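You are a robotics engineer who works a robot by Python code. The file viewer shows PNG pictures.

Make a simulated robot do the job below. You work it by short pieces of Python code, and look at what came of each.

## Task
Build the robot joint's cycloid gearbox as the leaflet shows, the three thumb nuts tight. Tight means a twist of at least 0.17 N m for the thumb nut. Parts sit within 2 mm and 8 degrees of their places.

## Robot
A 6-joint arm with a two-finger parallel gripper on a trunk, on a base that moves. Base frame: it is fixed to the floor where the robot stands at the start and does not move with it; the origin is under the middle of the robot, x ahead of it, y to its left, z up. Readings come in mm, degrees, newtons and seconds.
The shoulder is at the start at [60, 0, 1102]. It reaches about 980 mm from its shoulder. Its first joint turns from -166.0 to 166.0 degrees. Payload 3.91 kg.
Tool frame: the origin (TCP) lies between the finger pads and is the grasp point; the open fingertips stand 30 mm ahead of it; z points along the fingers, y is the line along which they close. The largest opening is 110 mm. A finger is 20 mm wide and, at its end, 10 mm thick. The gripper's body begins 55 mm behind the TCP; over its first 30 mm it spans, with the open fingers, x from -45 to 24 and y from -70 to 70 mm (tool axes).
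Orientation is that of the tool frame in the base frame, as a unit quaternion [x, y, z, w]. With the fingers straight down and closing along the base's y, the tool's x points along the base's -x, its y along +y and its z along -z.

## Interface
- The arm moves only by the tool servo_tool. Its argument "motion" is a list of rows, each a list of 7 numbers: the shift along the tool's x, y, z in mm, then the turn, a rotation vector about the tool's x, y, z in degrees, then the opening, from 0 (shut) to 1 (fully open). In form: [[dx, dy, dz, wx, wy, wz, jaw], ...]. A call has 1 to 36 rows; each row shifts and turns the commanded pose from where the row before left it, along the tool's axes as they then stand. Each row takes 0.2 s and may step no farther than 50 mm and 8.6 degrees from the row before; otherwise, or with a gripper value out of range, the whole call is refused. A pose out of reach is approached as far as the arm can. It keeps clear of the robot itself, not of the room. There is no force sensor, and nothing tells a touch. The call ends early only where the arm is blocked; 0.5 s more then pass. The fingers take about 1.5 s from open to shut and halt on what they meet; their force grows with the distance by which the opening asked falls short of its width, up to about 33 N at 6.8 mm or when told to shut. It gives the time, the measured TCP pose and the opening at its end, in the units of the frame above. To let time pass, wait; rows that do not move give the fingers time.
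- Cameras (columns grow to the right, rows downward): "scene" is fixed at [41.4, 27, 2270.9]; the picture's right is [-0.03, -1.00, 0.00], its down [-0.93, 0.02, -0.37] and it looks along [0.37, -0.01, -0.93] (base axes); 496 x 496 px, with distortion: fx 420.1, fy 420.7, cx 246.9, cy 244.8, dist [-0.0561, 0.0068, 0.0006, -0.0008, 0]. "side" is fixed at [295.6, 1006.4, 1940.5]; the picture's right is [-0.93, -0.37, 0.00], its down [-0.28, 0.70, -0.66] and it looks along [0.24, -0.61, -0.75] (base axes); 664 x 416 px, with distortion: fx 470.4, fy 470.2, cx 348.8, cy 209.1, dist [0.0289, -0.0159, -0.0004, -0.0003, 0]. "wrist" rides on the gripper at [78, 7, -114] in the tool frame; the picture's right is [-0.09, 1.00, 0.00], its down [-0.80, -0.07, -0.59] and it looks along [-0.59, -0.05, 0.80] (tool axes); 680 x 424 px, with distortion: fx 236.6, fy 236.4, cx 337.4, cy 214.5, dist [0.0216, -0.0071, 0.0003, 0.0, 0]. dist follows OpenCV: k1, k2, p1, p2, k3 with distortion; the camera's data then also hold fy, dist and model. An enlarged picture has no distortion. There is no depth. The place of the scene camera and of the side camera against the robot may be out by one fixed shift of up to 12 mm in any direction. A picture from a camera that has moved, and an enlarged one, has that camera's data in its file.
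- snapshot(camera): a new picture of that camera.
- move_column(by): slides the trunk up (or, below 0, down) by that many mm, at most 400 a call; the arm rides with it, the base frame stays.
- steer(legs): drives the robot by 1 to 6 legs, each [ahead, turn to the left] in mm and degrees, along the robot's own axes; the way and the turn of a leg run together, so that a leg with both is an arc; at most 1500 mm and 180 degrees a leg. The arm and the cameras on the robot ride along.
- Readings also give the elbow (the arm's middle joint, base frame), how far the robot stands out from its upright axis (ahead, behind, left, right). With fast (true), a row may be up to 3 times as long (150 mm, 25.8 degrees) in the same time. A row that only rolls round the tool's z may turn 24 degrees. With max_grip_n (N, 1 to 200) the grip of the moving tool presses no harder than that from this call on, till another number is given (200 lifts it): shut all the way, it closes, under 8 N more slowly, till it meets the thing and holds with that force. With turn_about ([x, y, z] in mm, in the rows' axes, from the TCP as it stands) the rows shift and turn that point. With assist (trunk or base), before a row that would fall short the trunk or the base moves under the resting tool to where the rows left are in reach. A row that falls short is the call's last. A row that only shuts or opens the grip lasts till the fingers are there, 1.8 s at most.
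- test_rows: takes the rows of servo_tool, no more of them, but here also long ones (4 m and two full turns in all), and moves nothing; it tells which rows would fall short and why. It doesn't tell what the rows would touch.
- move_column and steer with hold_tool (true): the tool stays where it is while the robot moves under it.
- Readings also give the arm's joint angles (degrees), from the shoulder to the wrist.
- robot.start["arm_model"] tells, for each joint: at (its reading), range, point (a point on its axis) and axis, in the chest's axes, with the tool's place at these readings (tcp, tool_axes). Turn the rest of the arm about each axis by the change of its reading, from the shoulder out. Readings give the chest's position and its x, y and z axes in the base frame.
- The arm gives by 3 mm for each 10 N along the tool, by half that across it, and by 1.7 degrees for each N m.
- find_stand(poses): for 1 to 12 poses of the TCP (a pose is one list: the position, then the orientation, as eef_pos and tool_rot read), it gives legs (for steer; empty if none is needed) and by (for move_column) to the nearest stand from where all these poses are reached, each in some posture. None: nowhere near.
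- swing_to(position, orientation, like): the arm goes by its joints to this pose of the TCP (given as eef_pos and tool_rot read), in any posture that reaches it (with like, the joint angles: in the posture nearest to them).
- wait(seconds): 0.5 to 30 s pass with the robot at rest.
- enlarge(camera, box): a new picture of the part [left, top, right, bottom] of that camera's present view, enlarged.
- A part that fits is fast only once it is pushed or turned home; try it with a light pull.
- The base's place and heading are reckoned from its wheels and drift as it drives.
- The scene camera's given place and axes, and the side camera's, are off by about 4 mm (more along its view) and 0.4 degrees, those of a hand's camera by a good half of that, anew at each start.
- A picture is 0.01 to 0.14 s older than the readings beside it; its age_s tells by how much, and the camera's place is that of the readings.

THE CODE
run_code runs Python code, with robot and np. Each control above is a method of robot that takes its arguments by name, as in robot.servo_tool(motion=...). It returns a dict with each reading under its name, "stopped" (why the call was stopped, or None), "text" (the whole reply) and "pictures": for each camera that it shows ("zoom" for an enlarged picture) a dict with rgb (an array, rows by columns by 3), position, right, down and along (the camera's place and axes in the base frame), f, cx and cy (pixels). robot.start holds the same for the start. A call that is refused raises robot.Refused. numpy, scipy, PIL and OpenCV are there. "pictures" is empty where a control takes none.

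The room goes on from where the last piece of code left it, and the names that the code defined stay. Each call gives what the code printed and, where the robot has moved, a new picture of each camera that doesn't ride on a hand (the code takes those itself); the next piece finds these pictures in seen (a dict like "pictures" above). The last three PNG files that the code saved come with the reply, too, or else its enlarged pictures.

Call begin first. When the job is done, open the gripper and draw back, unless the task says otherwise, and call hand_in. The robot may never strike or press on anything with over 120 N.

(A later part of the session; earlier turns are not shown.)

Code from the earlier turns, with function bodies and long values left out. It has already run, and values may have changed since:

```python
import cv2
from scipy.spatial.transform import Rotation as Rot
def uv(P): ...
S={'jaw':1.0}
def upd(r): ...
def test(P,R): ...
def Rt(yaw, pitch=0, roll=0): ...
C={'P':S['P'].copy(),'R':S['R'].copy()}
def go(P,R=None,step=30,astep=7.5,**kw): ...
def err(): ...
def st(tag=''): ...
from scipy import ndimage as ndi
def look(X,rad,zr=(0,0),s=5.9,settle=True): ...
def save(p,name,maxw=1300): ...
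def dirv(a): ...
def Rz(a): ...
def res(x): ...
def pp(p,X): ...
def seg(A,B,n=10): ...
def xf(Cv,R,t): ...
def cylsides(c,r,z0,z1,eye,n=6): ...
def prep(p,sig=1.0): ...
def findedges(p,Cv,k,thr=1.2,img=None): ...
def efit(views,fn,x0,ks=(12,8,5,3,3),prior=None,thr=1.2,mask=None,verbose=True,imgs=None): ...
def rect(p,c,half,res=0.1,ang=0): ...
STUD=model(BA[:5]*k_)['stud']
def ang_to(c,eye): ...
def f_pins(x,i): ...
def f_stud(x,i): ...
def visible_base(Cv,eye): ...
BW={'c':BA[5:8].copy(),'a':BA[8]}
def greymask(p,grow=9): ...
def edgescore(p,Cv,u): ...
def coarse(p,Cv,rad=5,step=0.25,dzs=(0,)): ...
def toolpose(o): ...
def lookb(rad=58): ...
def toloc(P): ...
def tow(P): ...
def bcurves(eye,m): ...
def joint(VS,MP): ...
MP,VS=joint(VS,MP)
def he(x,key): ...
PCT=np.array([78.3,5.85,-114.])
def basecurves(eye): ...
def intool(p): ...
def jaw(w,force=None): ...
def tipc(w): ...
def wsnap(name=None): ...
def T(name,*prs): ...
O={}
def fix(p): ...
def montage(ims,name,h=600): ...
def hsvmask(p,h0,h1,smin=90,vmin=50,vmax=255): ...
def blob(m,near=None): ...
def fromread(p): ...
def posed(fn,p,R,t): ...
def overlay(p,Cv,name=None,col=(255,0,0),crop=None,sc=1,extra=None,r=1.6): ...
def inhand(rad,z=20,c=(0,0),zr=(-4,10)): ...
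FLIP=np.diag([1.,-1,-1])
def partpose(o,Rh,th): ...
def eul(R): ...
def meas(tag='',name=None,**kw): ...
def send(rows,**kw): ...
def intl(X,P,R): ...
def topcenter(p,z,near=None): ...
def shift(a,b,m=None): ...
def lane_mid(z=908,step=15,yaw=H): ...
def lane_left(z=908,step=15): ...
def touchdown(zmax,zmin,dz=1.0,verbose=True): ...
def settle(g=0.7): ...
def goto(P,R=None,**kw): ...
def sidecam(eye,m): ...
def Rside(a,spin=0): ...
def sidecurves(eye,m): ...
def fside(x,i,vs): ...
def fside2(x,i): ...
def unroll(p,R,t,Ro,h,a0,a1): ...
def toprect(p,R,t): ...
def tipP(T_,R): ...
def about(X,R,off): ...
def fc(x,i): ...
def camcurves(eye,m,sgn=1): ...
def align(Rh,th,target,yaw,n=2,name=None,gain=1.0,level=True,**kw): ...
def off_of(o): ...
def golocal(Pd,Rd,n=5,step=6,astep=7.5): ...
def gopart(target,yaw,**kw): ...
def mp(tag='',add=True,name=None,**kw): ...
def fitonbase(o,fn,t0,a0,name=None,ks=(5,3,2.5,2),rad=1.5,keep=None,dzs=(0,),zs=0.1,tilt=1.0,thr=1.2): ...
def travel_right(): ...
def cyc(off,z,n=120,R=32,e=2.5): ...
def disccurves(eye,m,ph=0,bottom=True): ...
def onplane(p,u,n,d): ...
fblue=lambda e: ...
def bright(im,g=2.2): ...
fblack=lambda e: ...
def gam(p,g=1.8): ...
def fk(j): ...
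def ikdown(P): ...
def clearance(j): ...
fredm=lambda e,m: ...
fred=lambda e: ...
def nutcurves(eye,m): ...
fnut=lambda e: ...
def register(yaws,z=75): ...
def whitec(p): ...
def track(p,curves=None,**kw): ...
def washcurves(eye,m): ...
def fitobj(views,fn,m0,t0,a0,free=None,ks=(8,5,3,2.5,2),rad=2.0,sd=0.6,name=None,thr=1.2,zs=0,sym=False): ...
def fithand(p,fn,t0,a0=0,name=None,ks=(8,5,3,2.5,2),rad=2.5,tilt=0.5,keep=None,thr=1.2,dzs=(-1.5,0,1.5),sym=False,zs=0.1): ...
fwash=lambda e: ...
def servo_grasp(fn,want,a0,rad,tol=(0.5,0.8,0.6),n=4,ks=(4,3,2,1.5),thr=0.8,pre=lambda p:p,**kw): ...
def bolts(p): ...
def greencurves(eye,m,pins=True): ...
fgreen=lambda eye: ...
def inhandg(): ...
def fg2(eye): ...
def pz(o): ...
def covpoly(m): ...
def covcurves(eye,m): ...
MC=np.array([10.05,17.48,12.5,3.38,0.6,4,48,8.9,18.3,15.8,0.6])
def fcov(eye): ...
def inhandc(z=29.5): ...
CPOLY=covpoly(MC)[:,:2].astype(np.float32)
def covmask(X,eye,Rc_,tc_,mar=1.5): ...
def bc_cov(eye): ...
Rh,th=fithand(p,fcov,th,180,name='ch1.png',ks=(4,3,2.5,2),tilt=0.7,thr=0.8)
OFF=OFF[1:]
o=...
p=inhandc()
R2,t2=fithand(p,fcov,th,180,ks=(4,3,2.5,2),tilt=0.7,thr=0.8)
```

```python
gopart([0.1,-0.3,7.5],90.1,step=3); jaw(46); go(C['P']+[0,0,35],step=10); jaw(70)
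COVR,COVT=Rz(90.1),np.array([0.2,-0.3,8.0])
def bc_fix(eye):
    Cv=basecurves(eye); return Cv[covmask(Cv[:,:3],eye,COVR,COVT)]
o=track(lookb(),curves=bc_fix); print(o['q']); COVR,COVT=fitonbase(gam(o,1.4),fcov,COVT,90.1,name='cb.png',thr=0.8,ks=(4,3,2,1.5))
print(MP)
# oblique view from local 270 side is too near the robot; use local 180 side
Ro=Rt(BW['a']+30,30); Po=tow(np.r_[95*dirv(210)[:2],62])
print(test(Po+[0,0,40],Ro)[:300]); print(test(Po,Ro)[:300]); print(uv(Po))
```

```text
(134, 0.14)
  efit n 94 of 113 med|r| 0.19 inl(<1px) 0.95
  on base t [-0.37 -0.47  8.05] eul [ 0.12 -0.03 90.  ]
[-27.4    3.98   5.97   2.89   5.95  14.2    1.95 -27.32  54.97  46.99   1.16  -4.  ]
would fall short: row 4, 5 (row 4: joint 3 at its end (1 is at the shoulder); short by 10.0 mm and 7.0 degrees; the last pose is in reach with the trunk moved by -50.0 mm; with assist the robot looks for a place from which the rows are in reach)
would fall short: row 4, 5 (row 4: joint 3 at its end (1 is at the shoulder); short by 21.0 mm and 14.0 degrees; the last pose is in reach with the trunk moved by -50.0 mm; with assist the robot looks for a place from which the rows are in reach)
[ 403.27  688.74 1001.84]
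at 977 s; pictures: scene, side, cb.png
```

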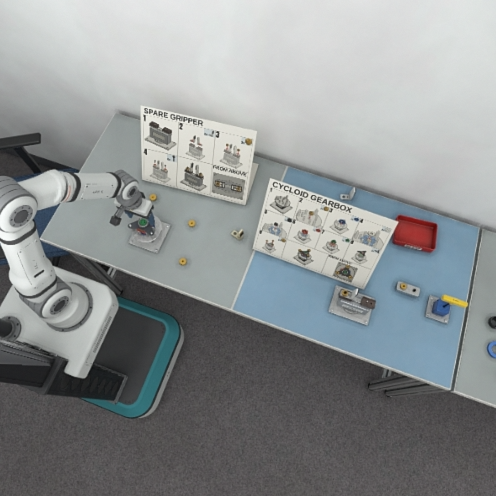

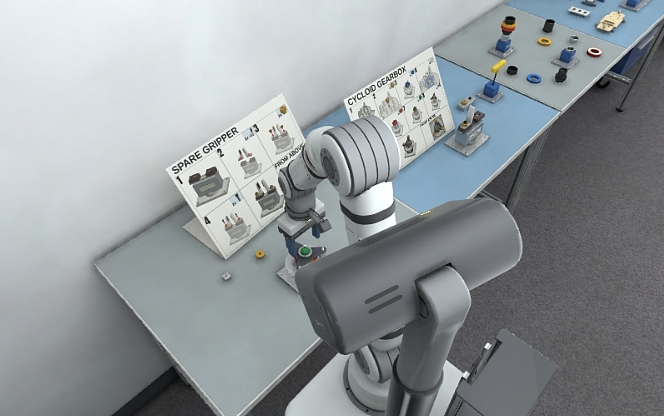

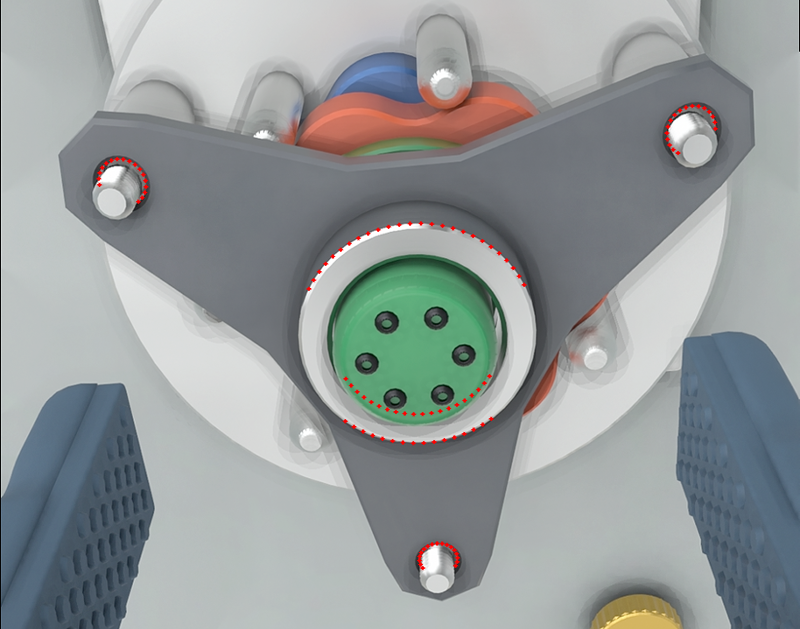

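```python
print(O['nutA'],O['nutB'],O['nutC'])
go(C['P']+[0,0,15],step=15); jaw(50)
nA=np.r_[np.array(O['nutA'])[:2],864]
go(np.r_[nA[:2],1020],Rt(-22),step=30); goto(np.r_[nA[:2],915],Rt(-22),step=20); st()
p=inhand(22,51,(0,0),zr=(0,14)); Rh,th=fithand(p,fnut,[0,0,51],0,name='n0.png',ks=(4,2.5,2,1.5),rad=6,sym=True,tilt=0.3,thr=0.8)
```

```text
[792.66 392.39 864.  ] [679.04 243.31 864.  ] [530.27 270.75 864.  ]
 C [792.32, 392.6, 915.08] uv [590.0, 658.0, 915.0] yaw -22.10 err [-0.5, 0.3, 0.1] [-0.08, -0.05, -0.16] w 50.1 j [7.3, 35.4, 0.0, 111.2, -0.1, 33.3, -6.1] 
  efit n 133 of 134 med|r| 0.15 inl(<1px) 0.94
  in hand t [-0.48 -1.96 49.3 ] rot [-0.19  0.19 -0.  ]
at 984 s; pictures: scene, side, n0.png
```

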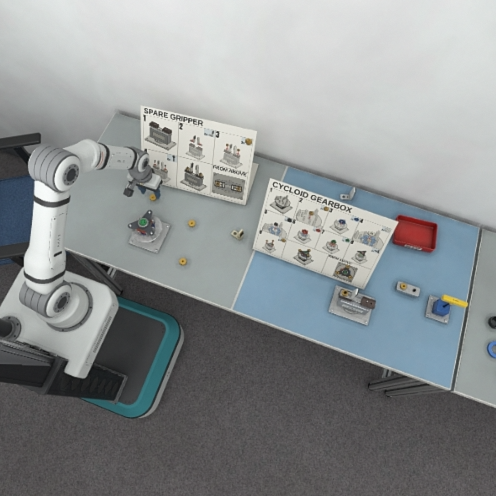

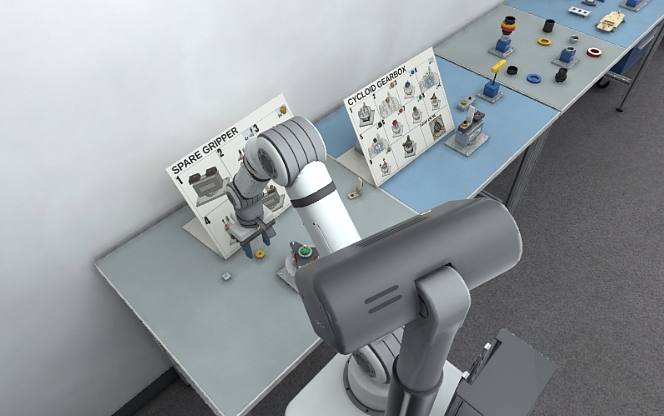

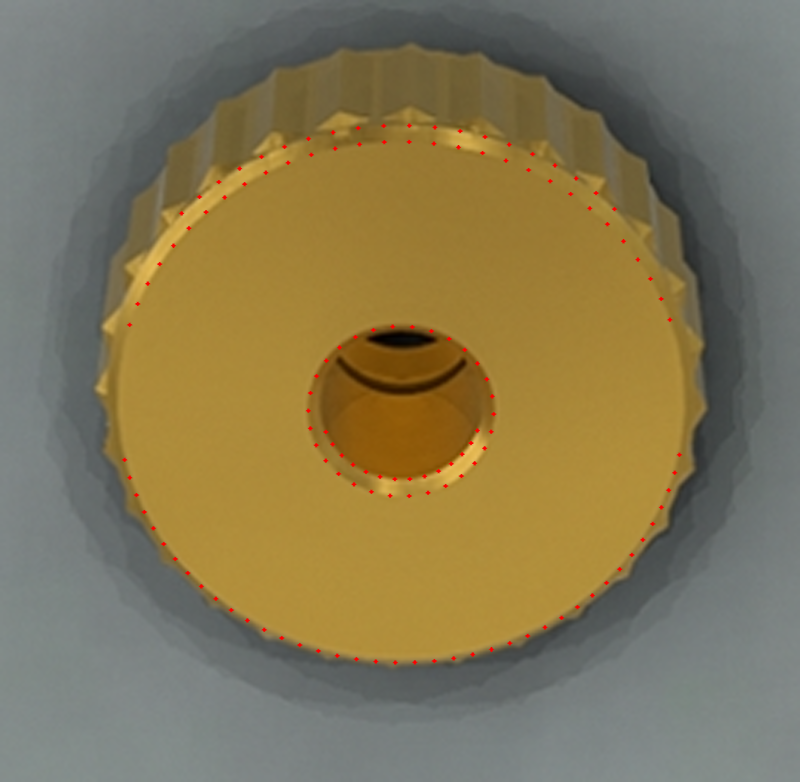

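```python
WN=np.array([0,-0.3,17.5])
def fnut2(eye):
    L=fnut(eye); return L[np.abs(L[:,1])<9.5]
def seenut(t,name=None,rad=2.5,tilt=0.3):
    p=inhand(19,t[2],(0,0),zr=(0,14)); return fithand(p,fnut2,t,0,name=name,ks=(4,2.5,2,1.5),rad=rad,sym=True,tilt=tilt,thr=0.8)
def picknut(t):
    global Rh,th
    jaw(38)
    go(C['P']+C['R']@(t-WN-[0,0,3]),step=10)
    for i in range(4):
        Rh,th=seenut(WN+[0,0,3 if i==0 else 0]); d=th-WN
        if np.all(abs(d)<(0.45,0.7,0.7)): break
        if i<3: go(C['P']+C['R']@(d*[0.8,0.8,0.9]),step=4)
    jaw(29); print('grip',jaw(0,200))
    Rh,th=seenut(th)
    go(C['P']+[0,0,12],step=4); Rh,th=seenut(th,'n1.png',tilt=0.7); st()
picknut(th)
```

```text
efit n 115 of 112 med|r| 0.15 inl(<1px) 0.98
  in hand t [-0.69 -0.87 20.08] rot [0.19 0.01 0.  ]
  efit n 114 of 112 med|r| 0.18 inl(<1px) 0.97
  in hand t [-0.12  0.11 17.72] rot [ 0.23 -0.02 -0.  ]
grip 23.2
  efit n 115 of 112 med|r| 0.20 inl(<1px) 0.93
  in hand t [ 0.16 -0.31 18.21] rot [ 0.03 -0.09 -0.  ]
  efit n 114 of 112 med|r| 0.22 inl(<1px) 0.92
  in hand t [ 0.27 -0.3  18.01] rot [ 0.01 -0.21 -0.  ]
 C [792.5, 390.22, 895.96] uv [593.0, 656.0, 895.0] yaw -22.10 err [0.7, 0.5, -1.1] [0.26, -0.12, 0.2] w 23.2 j [7.6, 37.6, 0.0, 110.9, 0.3, 31.5, -7.1]
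at 992 s; pictures: scene, side, n1.png
```

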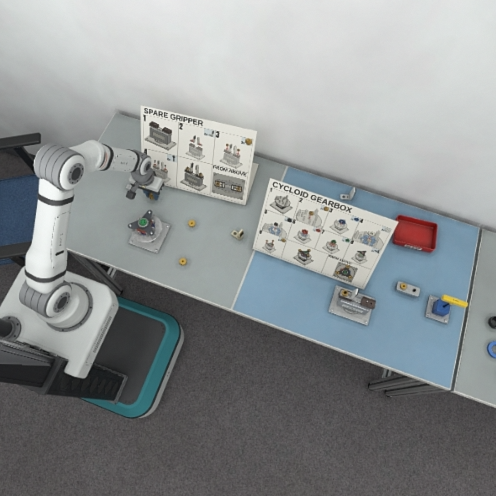

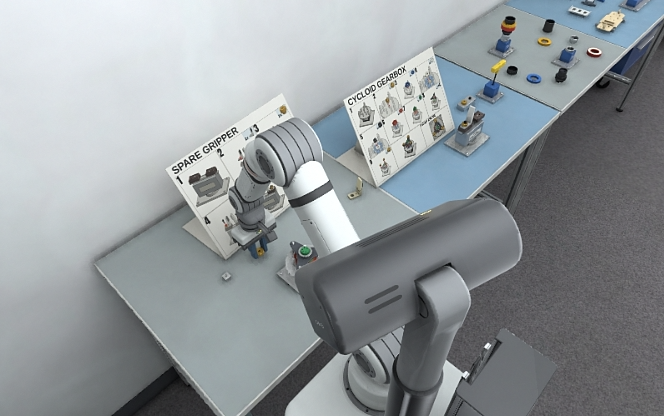

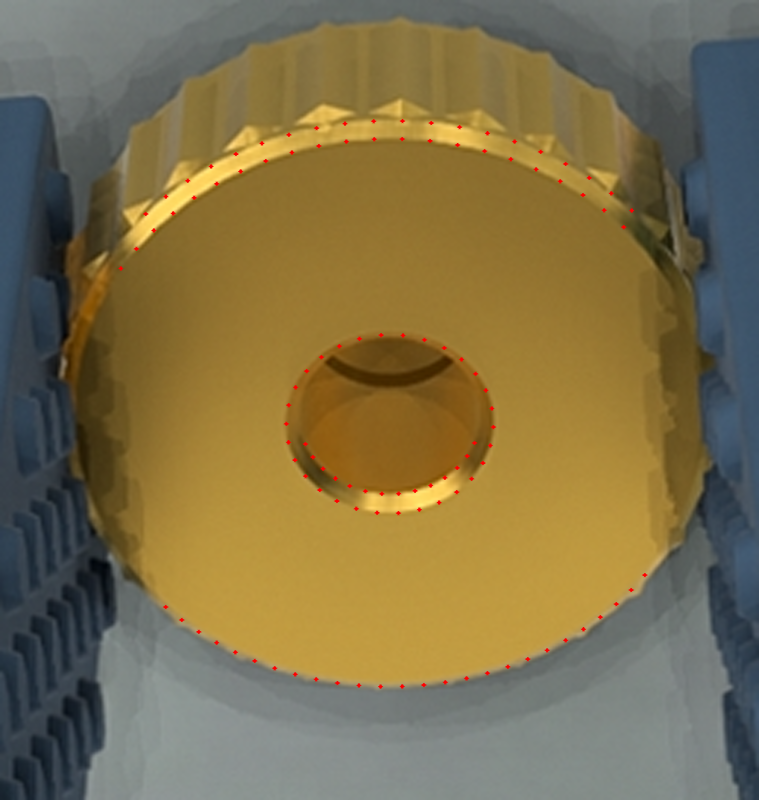

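```python
NH=14.0
def bc_n(eye):
    Cv=basecurves(eye); X=Cv[:,:3]; k=covmask(X,eye,COVR,COVT)
    # hub and ring shadow
    for r,zt in [(13,24)]:
        t=(zt-X[:,2])/(eye[2]-X[:,2]); q=X+t[:,None]*(eye-X); k&=~(np.hypot(q[:,0],q[:,1])<r)
    # gripper body
    Rt_=Rz(BW['a']).T@C['R']; d=(X-eye)@Rt_; k&=(-d[:,0]/d[:,2])<0.95
    return Cv[k]
def lookb(rad=58): return look(BW['c']+[0,0,-5],rad,(-22,20))
go(np.r_[C['P'][:2],1012],step=12); go(tow(STUD[0]*[1,1,0]+[0,0,70]),Rt(BW['a']+90),step=12); st(); print(STUD)
Rh,th=seenut(th,tilt=0.7)
OFF=[]; o=mp('above',name='tr.png',curves=bc_n)
```

```text
C [686.22, 379.2, 1009.84] uv [498.0, 605.0, 1010.0] yaw -21.95 err [0.2, -1.2, 0.5] [0.16, 0.2, 0.05] w 23.2 j [16.0, 16.7, 0.0, 123.4, -0.1, 40.3, -15.2] 
[[  0.    46.97  14.11]
 [-40.68 -23.48  14.11]
 [ 40.68 -23.48  14.11]]
  efit n 114 of 112 med|r| 0.21 inl(<1px) 0.93
  in hand t [ 0.18 -0.31 18.19] rot [ 0.02 -0.13 -0.  ]
above part [ 0.34 46.45 51.81] eul [ -0.06  -0.46 -89.89] dev [ 0.05 -0.23 -0.   -0.33  0.08  0.11] w 23.2 (109, 0.14)
at 997 s; pictures: scene, side, tr.png
```

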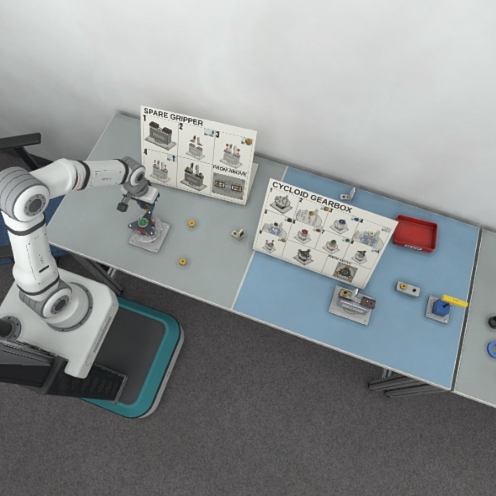

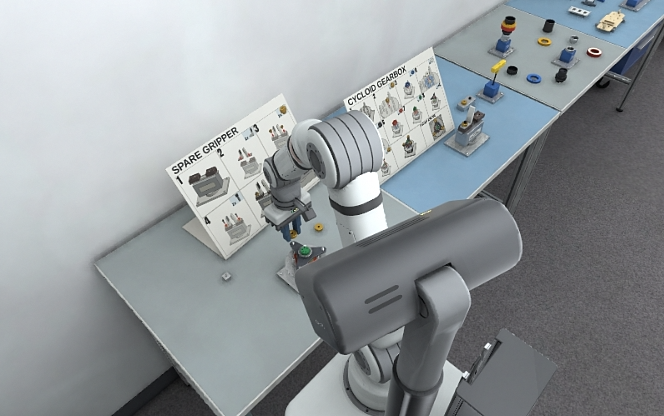

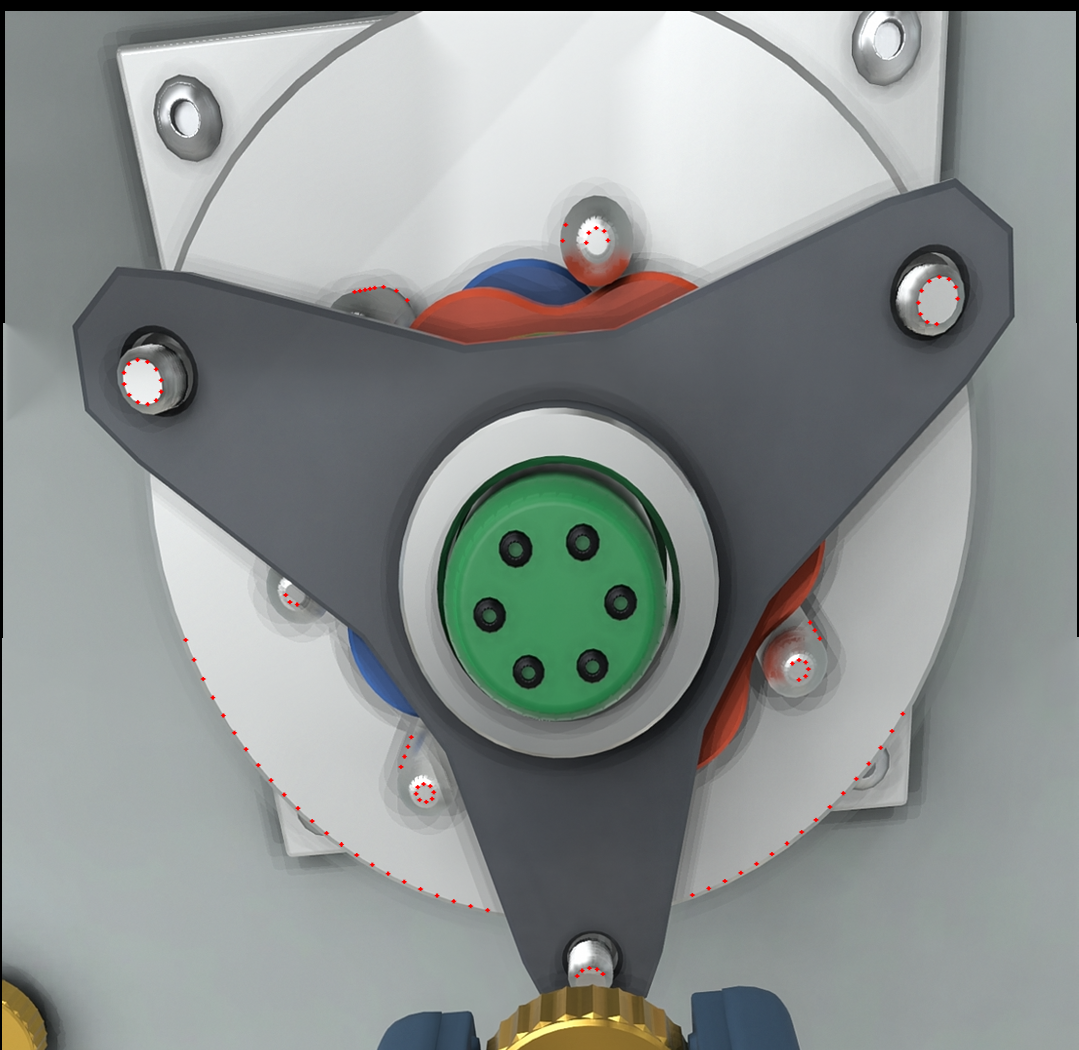

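```python
Rh=FLIP.copy(); SX=np.array([0,47.0])
for z in [42,35,31]:
    gopart([*SX,z],-90); o=mp(str(z),curves=bc_n)
for z in [29,27.5,26,24.5,23]:
    gopart([*SX,z],-90,step=3); o=mp(str(z),add=False,curves=bc_n)
    if pz(o)[2]-z>1.6: print('lag'); break
overlay(o,o['Cv'],'tr.png'); st(); R2,t2=seenut(th,'n1.png',tilt=0.7)
```

```text
42 part [ 1.26 47.97 41.14] eul [ -0.25   0.13 -89.93] dev [ 1.34  0.93 -0.86  0.13  0.25  0.07] w 23.2 (106, 0.14)
35 part [ 0.47 47.3  35.71] eul [ -0.24   0.15 -89.9 ] dev [0.54 0.25 0.71 0.15 0.24 0.1 ] w 23.2 (108, 0.21)
31 part [-0.19 46.22 30.85] eul [  0.16  -0.06 -89.84] dev [-0.24 -0.76 -0.15 -0.06 -0.16  0.16] w 23.2 (105, 0.14)
29 part [-0.24 46.38 28.89] eul [  0.14  -0.05 -89.86] dev [-0.28 -0.6  -0.11 -0.05 -0.14  0.14] w 23.2 (104, 0.18)
27.5 part [-0.22 46.59 27.59] eul [  0.16  -0.04 -89.85] dev [-0.27 -0.4   0.09 -0.04 -0.16  0.15] w 23.2 (101, 0.18)
26 part [-0.02 46.85 26.58] eul [  0.17   0.01 -89.85] dev [-0.08 -0.15  0.58  0.01 -0.18  0.15] w 23.2 (101, 0.18)
24.5 part [-0.03 46.84 26.58] eul [  0.17   0.11 -89.88] dev [-0.09 -0.19  2.07  0.11 -0.17  0.12] w 23.2 (104, 0.18)
lag
 C [686.73, 380.24, 982.75] uv [497.0, 606.0, 985.0] yaw -22.17 err [-0.3, -0.8, 1.9] [0.07, 0.06, 0.38] w 23.2 j [15.9, 19.4, 0.0, 124.7, -0.3, 35.8, -14.9] 
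  efit n 113 of 112 med|r| 0.24 inl(<1px) 0.93
  in hand t [-0.04 -0.33 18.66] rot [0.1  0.14 0.  ]
at 1006 s; pictures: scene, side, tr.png, n1.png
```

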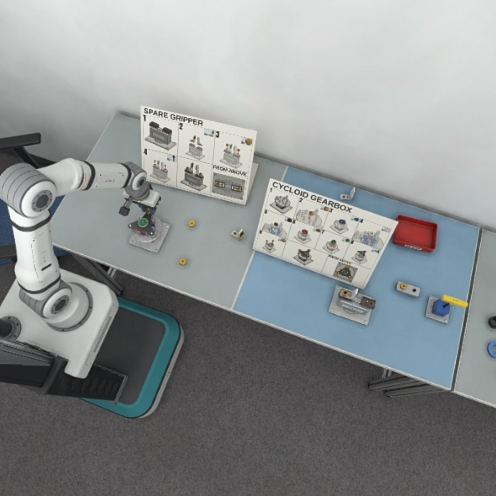

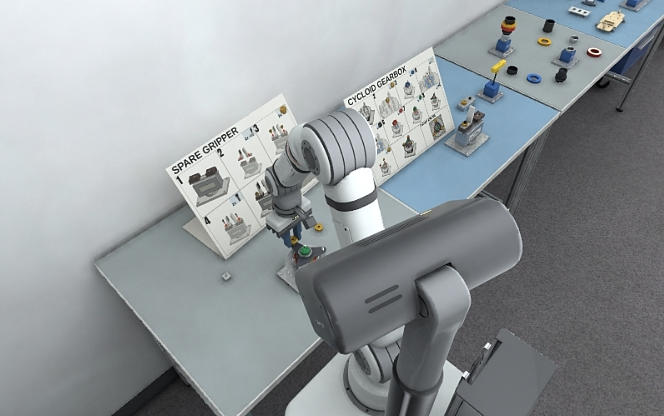

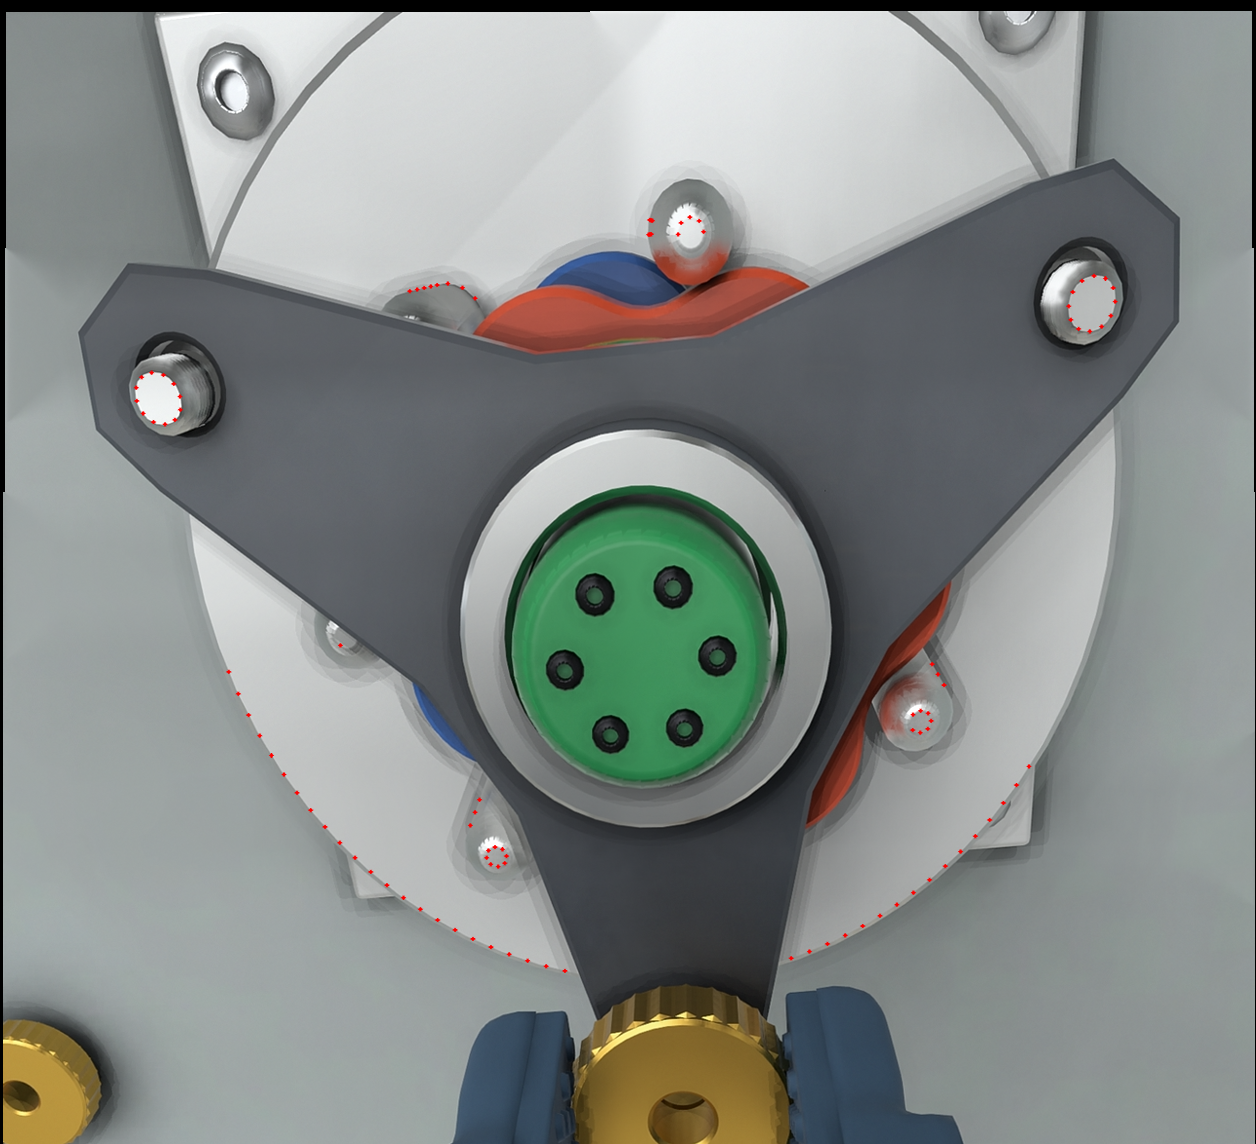

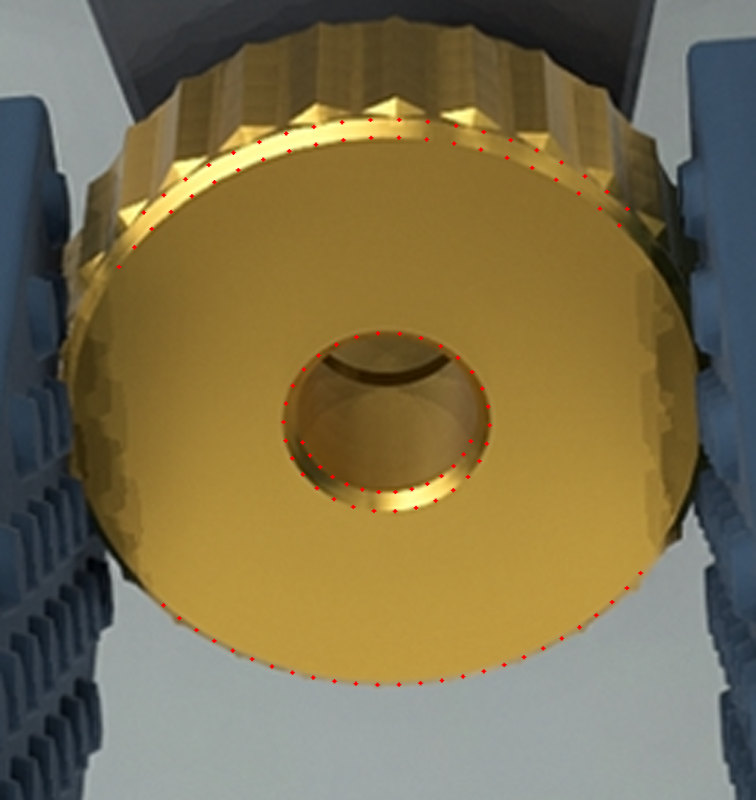

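```python
NY=dict(y=-90.0)
def cmdpose(target,yaw):
    Rd=Rz(yaw)@Rh.T; Pd=np.array(target,float)-Rd@th; f=np.mean(OFF[-5:],axis=0)
    return tow(Pd-f[:3]), Rz(BW['a'])@Rot.from_rotvec(-f[3:],degrees=True).as_matrix()@Rd
def screw(deg,z0,z1,astep=8.0):
    """deg>0: clockwise from above"""
    n=int(np.ceil(abs(deg)/astep)); P,R=C['P'].copy(),C['R'].copy(); rows=[]
    for i in range(1,n+1):
        Pn,Rn=cmdpose([*SX,z0+(z1-z0)*i/n],NY['y']-deg*i/n)
        rows.append([*(R.T@(Pn-P)).tolist(),*Rot.from_matrix(R.T@Rn).as_rotvec(degrees=True).tolist(),float(S['jaw'])]); P,R=Pn,Rn
    NY['y']-=deg
    return send(rows)
screw(90,24.5,24.5); o=mp('90',add=False,curves=bc_n); st()
screw(85,24.5,24.2); o=mp('175',add=False,curves=bc_n,name='tr.png'); st(); R2,t2=seenut(th,'n1.png',tilt=0.7)
```

```text
90 part [-0.19 47.05 26.34] eul [ -0.09   0.36 179.81] dev [-0.31  0.02  1.84  0.09 -0.36 -0.19] w 23.2 (101, 0.21)
 C [686.67, 379.73, 982.75] uv [497.0, 606.0, 984.0] yaw -112.17 err [-0.5, -0.4, 1.6] [-0.0, 0.19, -0.0] w 23.2 j [15.8, 19.4, 0.0, 124.7, -0.5, 35.7, 75.7] 
175 part [ 0.13 47.04 24.1 ] eul [-0.03  0.31 94.79] dev [ 0.11  0.13 -0.1  -0.31 -0.06 -0.21] w 23.2 (20, 0.07)
 C [686.19, 379.76, 982.45] uv [497.0, 606.0, 984.0] yaw 162.83 err [0.1, -0.4, 1.7] [0.14, 0.5, 0.15] w 23.2 j [15.8, 19.6, 0.0, 124.5, -0.5, 36.1, 160.6] 
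  efit n 114 of 112 med|r| 0.13 inl(<1px) 0.97
  in hand t [-0.19 -0.31 18.92] rot [ 0.3 -0.3 -0. ]
at 1012 s; pictures: scene, side, tr.png, n1.png
```

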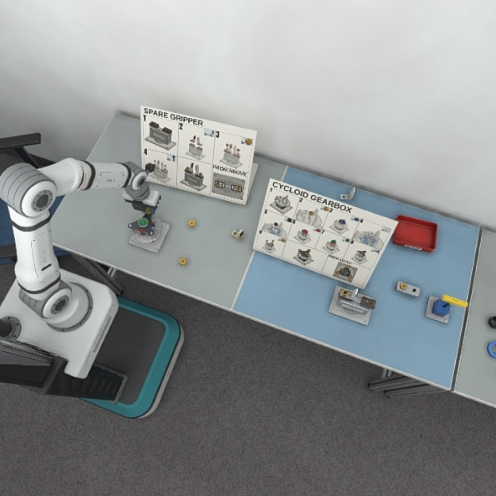

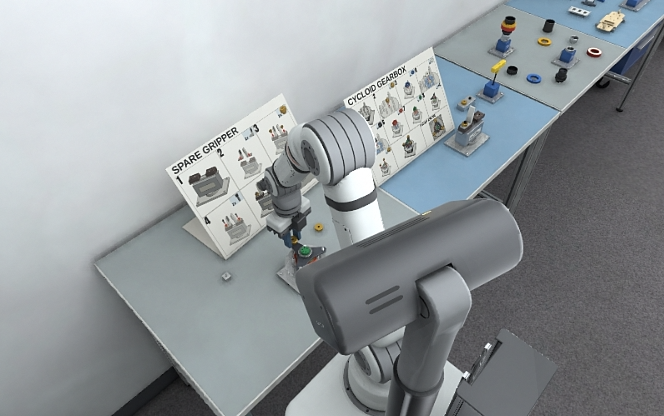

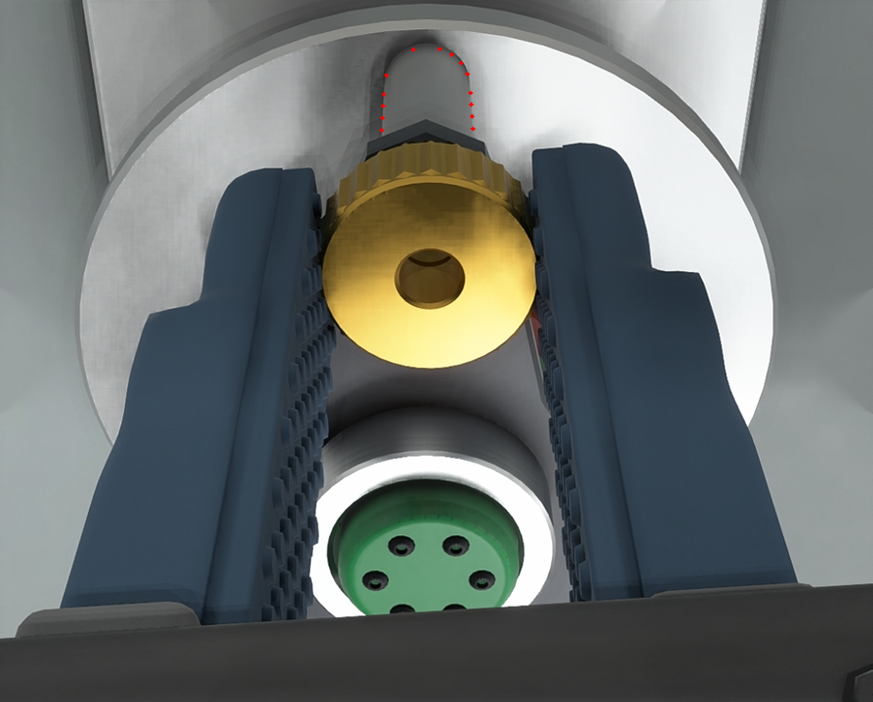

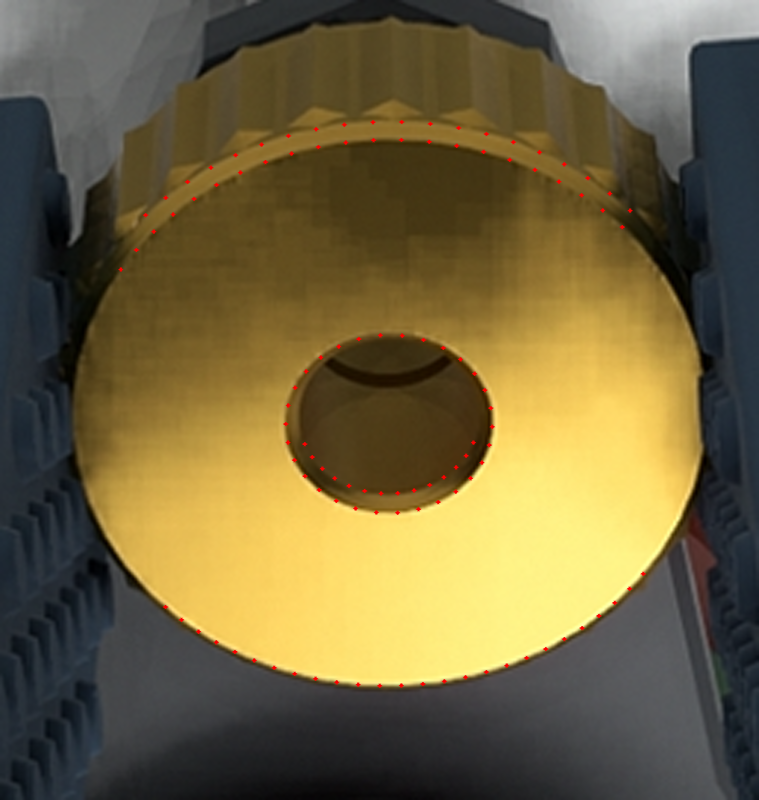

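```python
def zb(): 
    upd(robot.wait(seconds=0.5)); return robot.enlarge(camera='wrist',box=[280,120,400,250])['pictures']['zoom']['rgb']
def flow(a,b,pts):
    g=lambda x:cv2.cvtColor(x,cv2.COLOR_RGB2GRAY)
    n,s_,e=cv2.calcOpticalFlowPyrLK(g(a),g(b),np.float32(pts).reshape(-1,1,2),None,winSize=(41,41),maxLevel=3); return np.round(n.reshape(-1,2)-pts,2)
a=zb(); z0=S['P'][2]
go(*cmdpose([*SX,29],NY['y']),step=2); b=zb(); print(z0,S['P'][2],C['P'][2])
go(*cmdpose([*SX,26],NY['y']),step=2); c=zb(); print(S['P'][2],C['P'][2])
montage([a,b,np.clip(128+2*(a.astype(int)-b),0,255).astype(np.uint8)],'pull.png',600)
```

```text
984.2 984.2 987.2542893294932
984.2 984.2542893294932
at 1015 s; pictures: scene, side, pull.png
```

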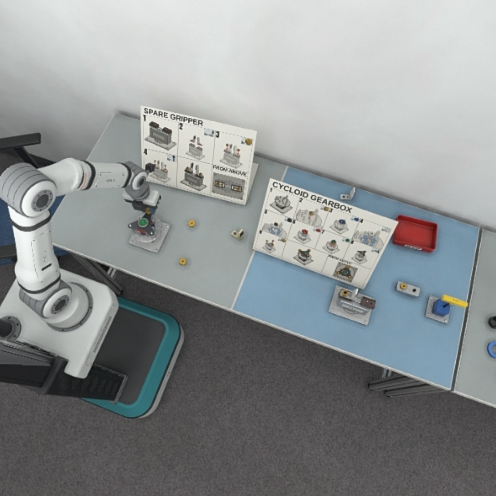

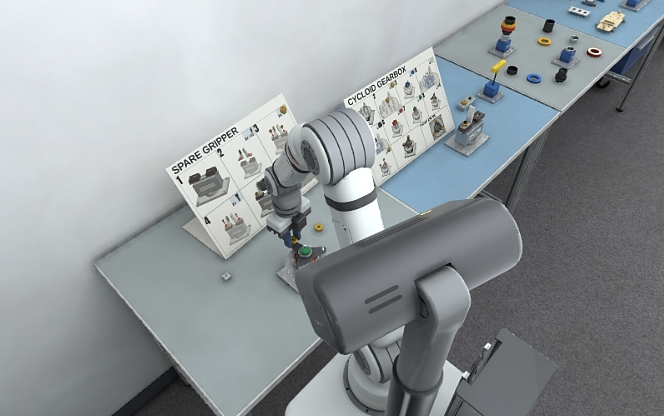

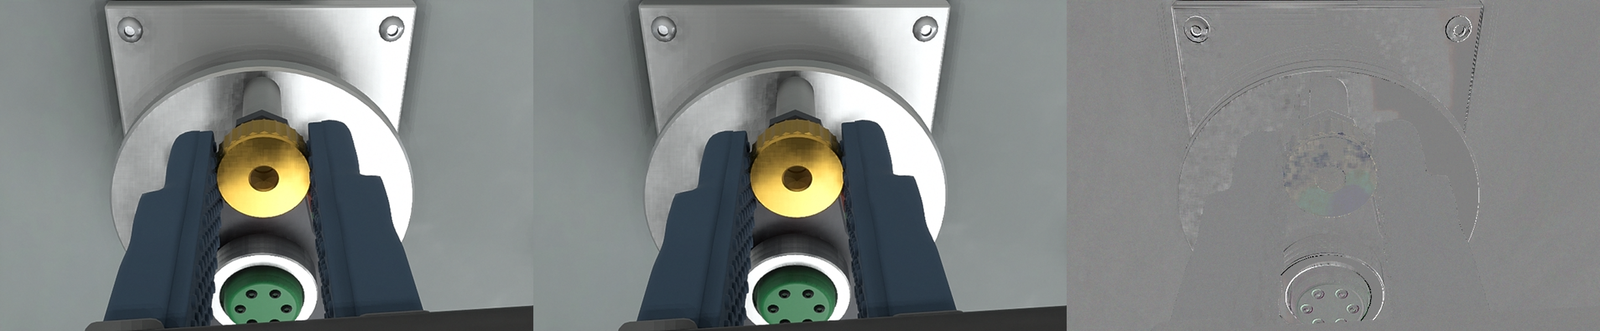

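```python
def unwind(deg,z):
    n=int(np.ceil(deg/20)); send([[0,0,0,0,0,-deg/n,float(S['jaw'])]]*n); NY['y']+=deg
    go(*cmdpose([*SX,z],NY['y']),step=3)
def regrip(z,j0=-164):
    global th
    jaw(30.5); unwind(S['j'][6]-j0,z)
    R2,t2=seenut(th); d=t2-th
    if max(abs(d[0]),abs(d[1]))>0.9: print('recentre',d); go(C['P']+C['R']@(d*[0.7,0.7,0]),step=3)
    print('grip',jaw(0)); R2,t2=seenut(th); return t2
def stroke(z,ygood,j1=164,pitch=1.0):
    """z: nut top now; returns new estimate"""
    tot=j1-S['j'][6]; d1=(NY['y']-ygood)%360
    screw(d1,z-0.3,z-0.3-pitch*d1/360); o=mp('  mid',add=False,curves=bc_n); R2,t2=seenut(th); zm=partpose(o,R2,t2)[1][2]; print('  nut top',round(zm,2),'expected',round(z-pitch*d1/360,2))
    screw(tot-d1,z-0.3-pitch*d1/360,z-0.3-pitch*tot/360); st(); return z-pitch*tot/360
zn=26.1
t2=regrip(zn); zn=stroke(zn,-90)
t2=regrip(zn); zn=stroke(zn,-90); print(zn)
R2,t2=seenut(th,'n1.png')
```

```text
efit n 114 of 112 med|r| 0.18 inl(<1px) 0.96
  in hand t [ 0.28 -0.78 19.15] rot [-0.11 -0.    0.  ]
grip 22.9
  efit n 112 of 112 med|r| 0.18 inl(<1px) 0.96
  in hand t [ 1.01 -0.32 18.89] rot [-0.12 -0.    0.  ]
  mid part [-0.03 48.06 25.51] eul [  0.24   0.35 -90.21] dev [-0.1   0.95  0.12  0.35 -0.24 -0.21] w 23.5 (99, 0.17)
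  efit n 115 of 112 med|r| 0.19 inl(<1px) 0.95
  in hand t [ 1.18 -0.35 18.5 ] rot [-0.05 -0.16  0.  ]
  nut top 25.19 expected 25.69
 C [686.17, 379.78, 983.14] uv [497.0, 605.0, 984.0] yaw 159.03 err [-1.1, -1.2, 1.4] [0.24, 0.37, 0.35] w 23.5 j [15.9, 19.6, 0.0, 124.7, -0.4, 36.0, 164.1] 
  efit n 114 of 112 med|r| 0.20 inl(<1px) 0.98
  in hand t [ 0.32  0.7  20.86] rot [-0.03  0.08 -0.  ]
recentre [0.15 1.01 2.67]
grip 23.0
  efit n 115 of 112 med|r| 0.21 inl(<1px) 0.98
  in hand t [ 0.84 -0.29 20.42] rot [0.08 0.07 0.  ]
  mid part [-0.02 47.74 26.42] eul [ -0.02   0.17 -90.16] dev [-0.02  0.69  1.94  0.18  0.02 -0.16] w 23.0 (101, 0.15)
  efit n 114 of 112 med|r| 0.23 inl(<1px) 0.95
  in hand t [ 0.89 -0.31 20.22] rot [ 0.27 -0.1  -0.  ]
  nut top 24.38 expected 24.78
 C [686.17, 379.78, 982.23] uv [496.0, 606.0, 985.0] yaw 159.33 err [-1.1, -0.7, 3.1] [0.36, 0.35, 0.05] w 23.1 j [15.9, 19.5, 0.0, 124.7, -0.2, 36.0, 163.8] 
24.27916666666667
  efit n 113 of 112 med|r| 0.12 inl(<1px) 0.95
  in hand t [ 0.78 -0.3  20.23] rot [ 0.07 -0.61 -0.  ]
at 1052 s; pictures: scene, side, n1.png
```

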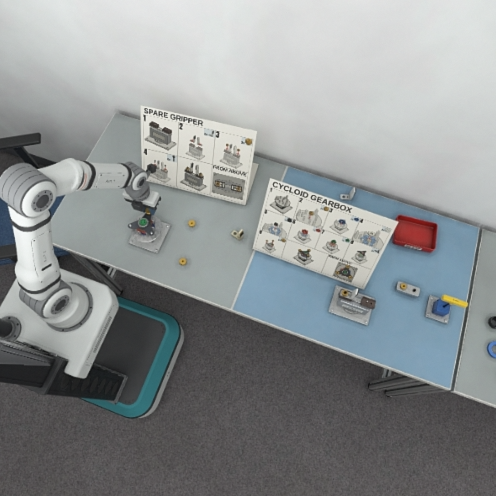

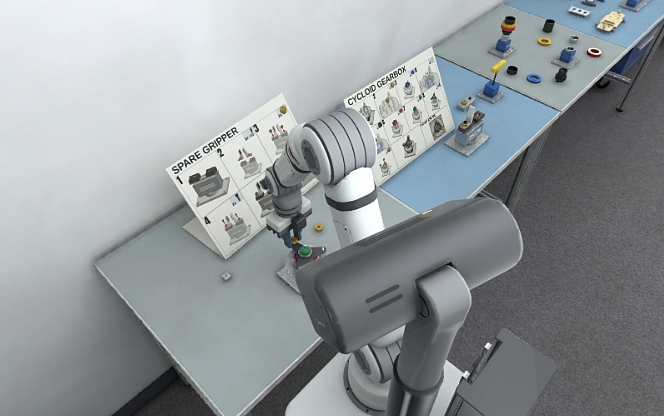

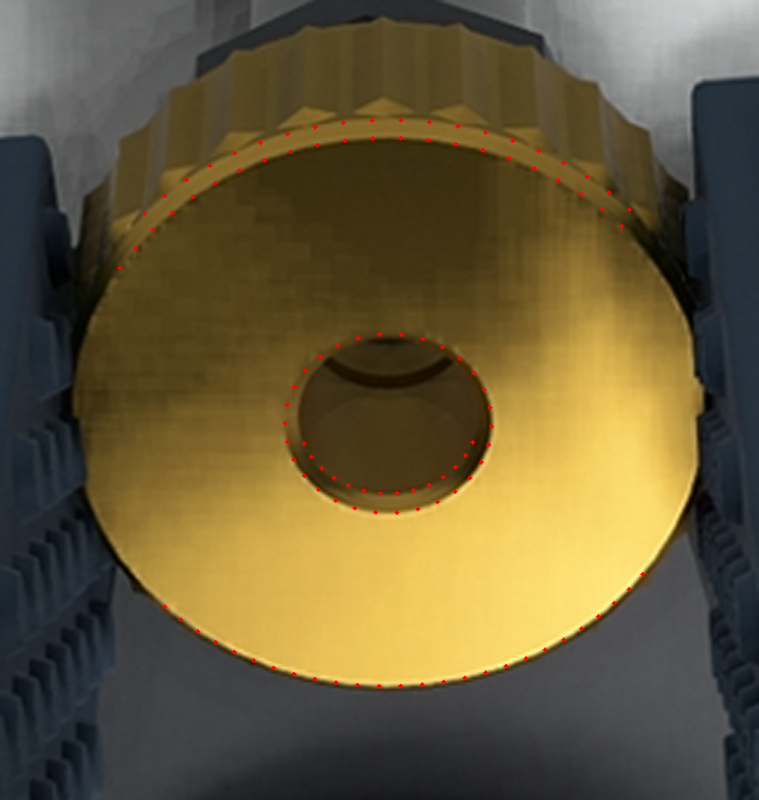

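```python
def knurl(t0,name=None):
    p=inhand(19,t0[2],(0,0),zr=(0,14))
    import io,contextlib
    with contextlib.redirect_stdout(io.StringIO()): R,t=fithand(p,fnut2,t0,0,ks=(4,2.5,2,1.5),rad=2.5,sym=True,tilt=0.3,thr=0.8)
    pt=intool(p); a=np.arange(-45,45,0.25); zs=np.linspace(-2.2,-6.5,18)
    X=np.array([[12.75*np.cos(np.radians(x)),12.75*np.sin(np.radians(x)),z] for z in zs for x in a])@FLIP.T+t
    u=pp(pt,X).reshape(len(zs),len(a),2).astype(np.float32); im=cv2.remap(p['rgb'],u[...,0],u[...,1],cv2.INTER_CUBIC)
    g=np.log(im.astype(float).sum(2).mean(0)); gr=np.abs(np.gradient(ndi.gaussian_filter1d(g,1.5)))
    KN.append(im); h=(np.sqrt(gr)*np.exp(1j*np.radians(a*24))).sum()
    return np.degrees(np.angle(h))/24, abs(h)/np.sqrt(gr).sum(), t
KN=[]
def regrip(z,j0=-164):
    global th
    th=np.array([0.0,-0.3,18.0]); jaw(30.5); unwind(S['j'][6]-j0,z)
    for i in range(3):
        ph,q,t2=knurl(th); d=t2-th
        if np.all(abs(d)<(0.7,0.8,1.0)) or i==2: break
        go(C['P']+C['R']@(d*[0.7,0.7,0.7]),step=3)
    w=jaw(0); ph,q,t2=knurl(th); th=t2; print('grip',w,'t',t2,'knurl %.1f q %.2f'%(ph,q)); return ph
def pieces(z,degs,pitch=1.0):
    for d in degs:
        d=min(d,165-S['j'][6])
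        if d<4: break
        screw(d,z-0.2,z-0.2-pitch*d/360); z-=pitch*d/360; ph,q,t2=knurl(th)
        print('j6 %.0f z %.2f knurl %.1f q %.2f w %.1f'%(S['j'][6],z,ph,q,S['w']),np.round(t2,2),np.round(err()[1],2))
    return z
zn=23.9; ph0=regrip(zn); zn=pieces(zn,[82,82,82,82])
save(cv2.resize(np.vstack(KN),None,fx=3,fy=3),'kn.png')
```

```text
grip 23.1 t [-0.02 -0.3  17.54] knurl -7.3 q 0.05
j6 -83 z 23.67 knurl 5.2 q 0.05 w 23.1 [ 0.12 -0.32 17.23] [0.27 0.23 0.21]
j6 -1 z 23.44 knurl -3.9 q 0.04 w 23.1 [ 0.09 -0.3  17.3 ] [0.46 0.2  0.45]
j6 82 z 23.22 knurl -2.5 q 0.12 w 23.1 [-0.12 -0.35 17.77] [0.14 0.42 0.17]
j6 164 z 22.99 knurl 6.4 q 0.02 w 23.1 [-0.13 -0.3  17.8 ] [0.07 0.05 0.28]
at 1074 s; pictures: scene, side, kn.png
```

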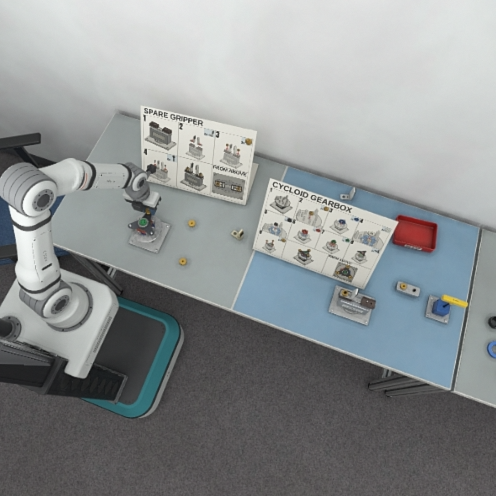

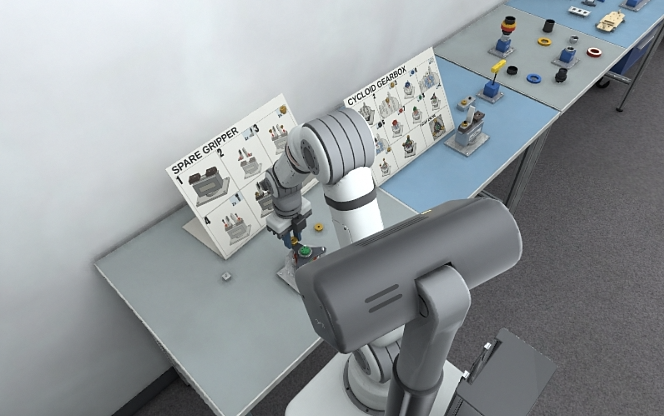

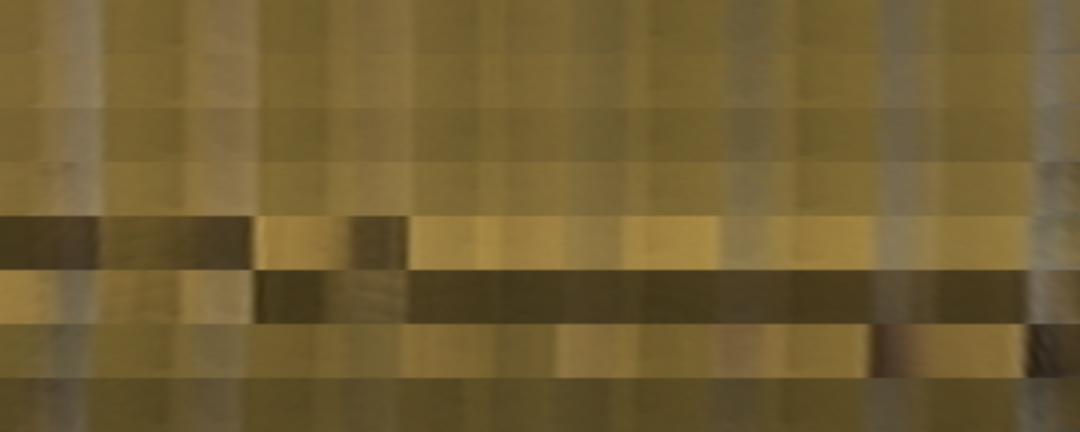

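```python
def knurl(t0,name=None):
    p=inhand(19,t0[2],(0,0),zr=(0,14))
    import io,contextlib
    with contextlib.redirect_stdout(io.StringIO()): R,t=fithand(p,fnut2,t0,0,ks=(4,2.5,2,1.5),rad=2.5,sym=True,tilt=0.3,thr=0.8)
    pt=intool(p); a=np.arange(-45,45,0.25); rs=np.linspace(14,8.5,40)
    X=np.array([[r*np.cos(np.radians(x)),r*np.sin(np.radians(x)),-8.3] for r in rs for x in a])@FLIP.T+t
    u=pp(pt,X).reshape(len(rs),len(a),2).astype(np.float32); im=cv2.remap(p['rgb'],u[...,0],u[...,1],cv2.INTER_CUBIC)
    f=im.astype(float); y=(f[...,0]-f[...,2])/(f[...,0]+f[...,2]+1); y=np.clip((y-0.02)/0.08,0,1)[:20].sum(0)
    y=y-np.polyval(np.polyfit(a,y,2),a); h=(y*np.exp(1j*np.radians(a*28))).sum()
    KN.append(im); return np.degrees(np.angle(h))/28, abs(h)/np.abs(y).sum(), t
KN=[]
ph0=regrip(zn); zn=pieces(zn,[60,60,45,45,45,45,30])
save(cv2.resize(np.vstack(KN),None,fx=2.5,fy=2.5),'kn.png')
```

```text
grip 22.8 t [ 0.5  -0.31 18.34] knurl -5.9 q 0.68
j6 -105 z 22.82 knurl -6.0 q 0.71 w 22.8 [ 0.63 -0.28 18.02] [0.28 0.38 0.54]
j6 -44 z 22.66 knurl 6.2 q 0.66 w 22.8 [ 0.73 -0.33 18.12] [0.29 0.47 0.44]
j6 0 z 22.53 knurl 5.5 q 0.63 w 22.8 [ 0.73 -0.32 18.08] [0.39 0.34 0.53]
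j6 45 z 22.41 knurl 5.7 q 0.60 w 22.8 [ 0.66 -0.32 18.21] [0.39 0.21 0.41]
j6 91 z 22.28 knurl 4.3 q 0.12 w 22.8 [ 0.31 -0.35 18.88] [0.01 0.23 0.34]
j6 136 z 22.16 knurl 5.3 q 0.67 w 22.8 [ 0.42 -0.31 18.77] [0.08 0.22 0.44]
j6 165 z 22.07 knurl 5.3 q 0.69 w 22.8 [ 0.43 -0.31 18.74] [0.27 0.48 0.54]
at 1098 s; pictures: scene, side, kn.png
```

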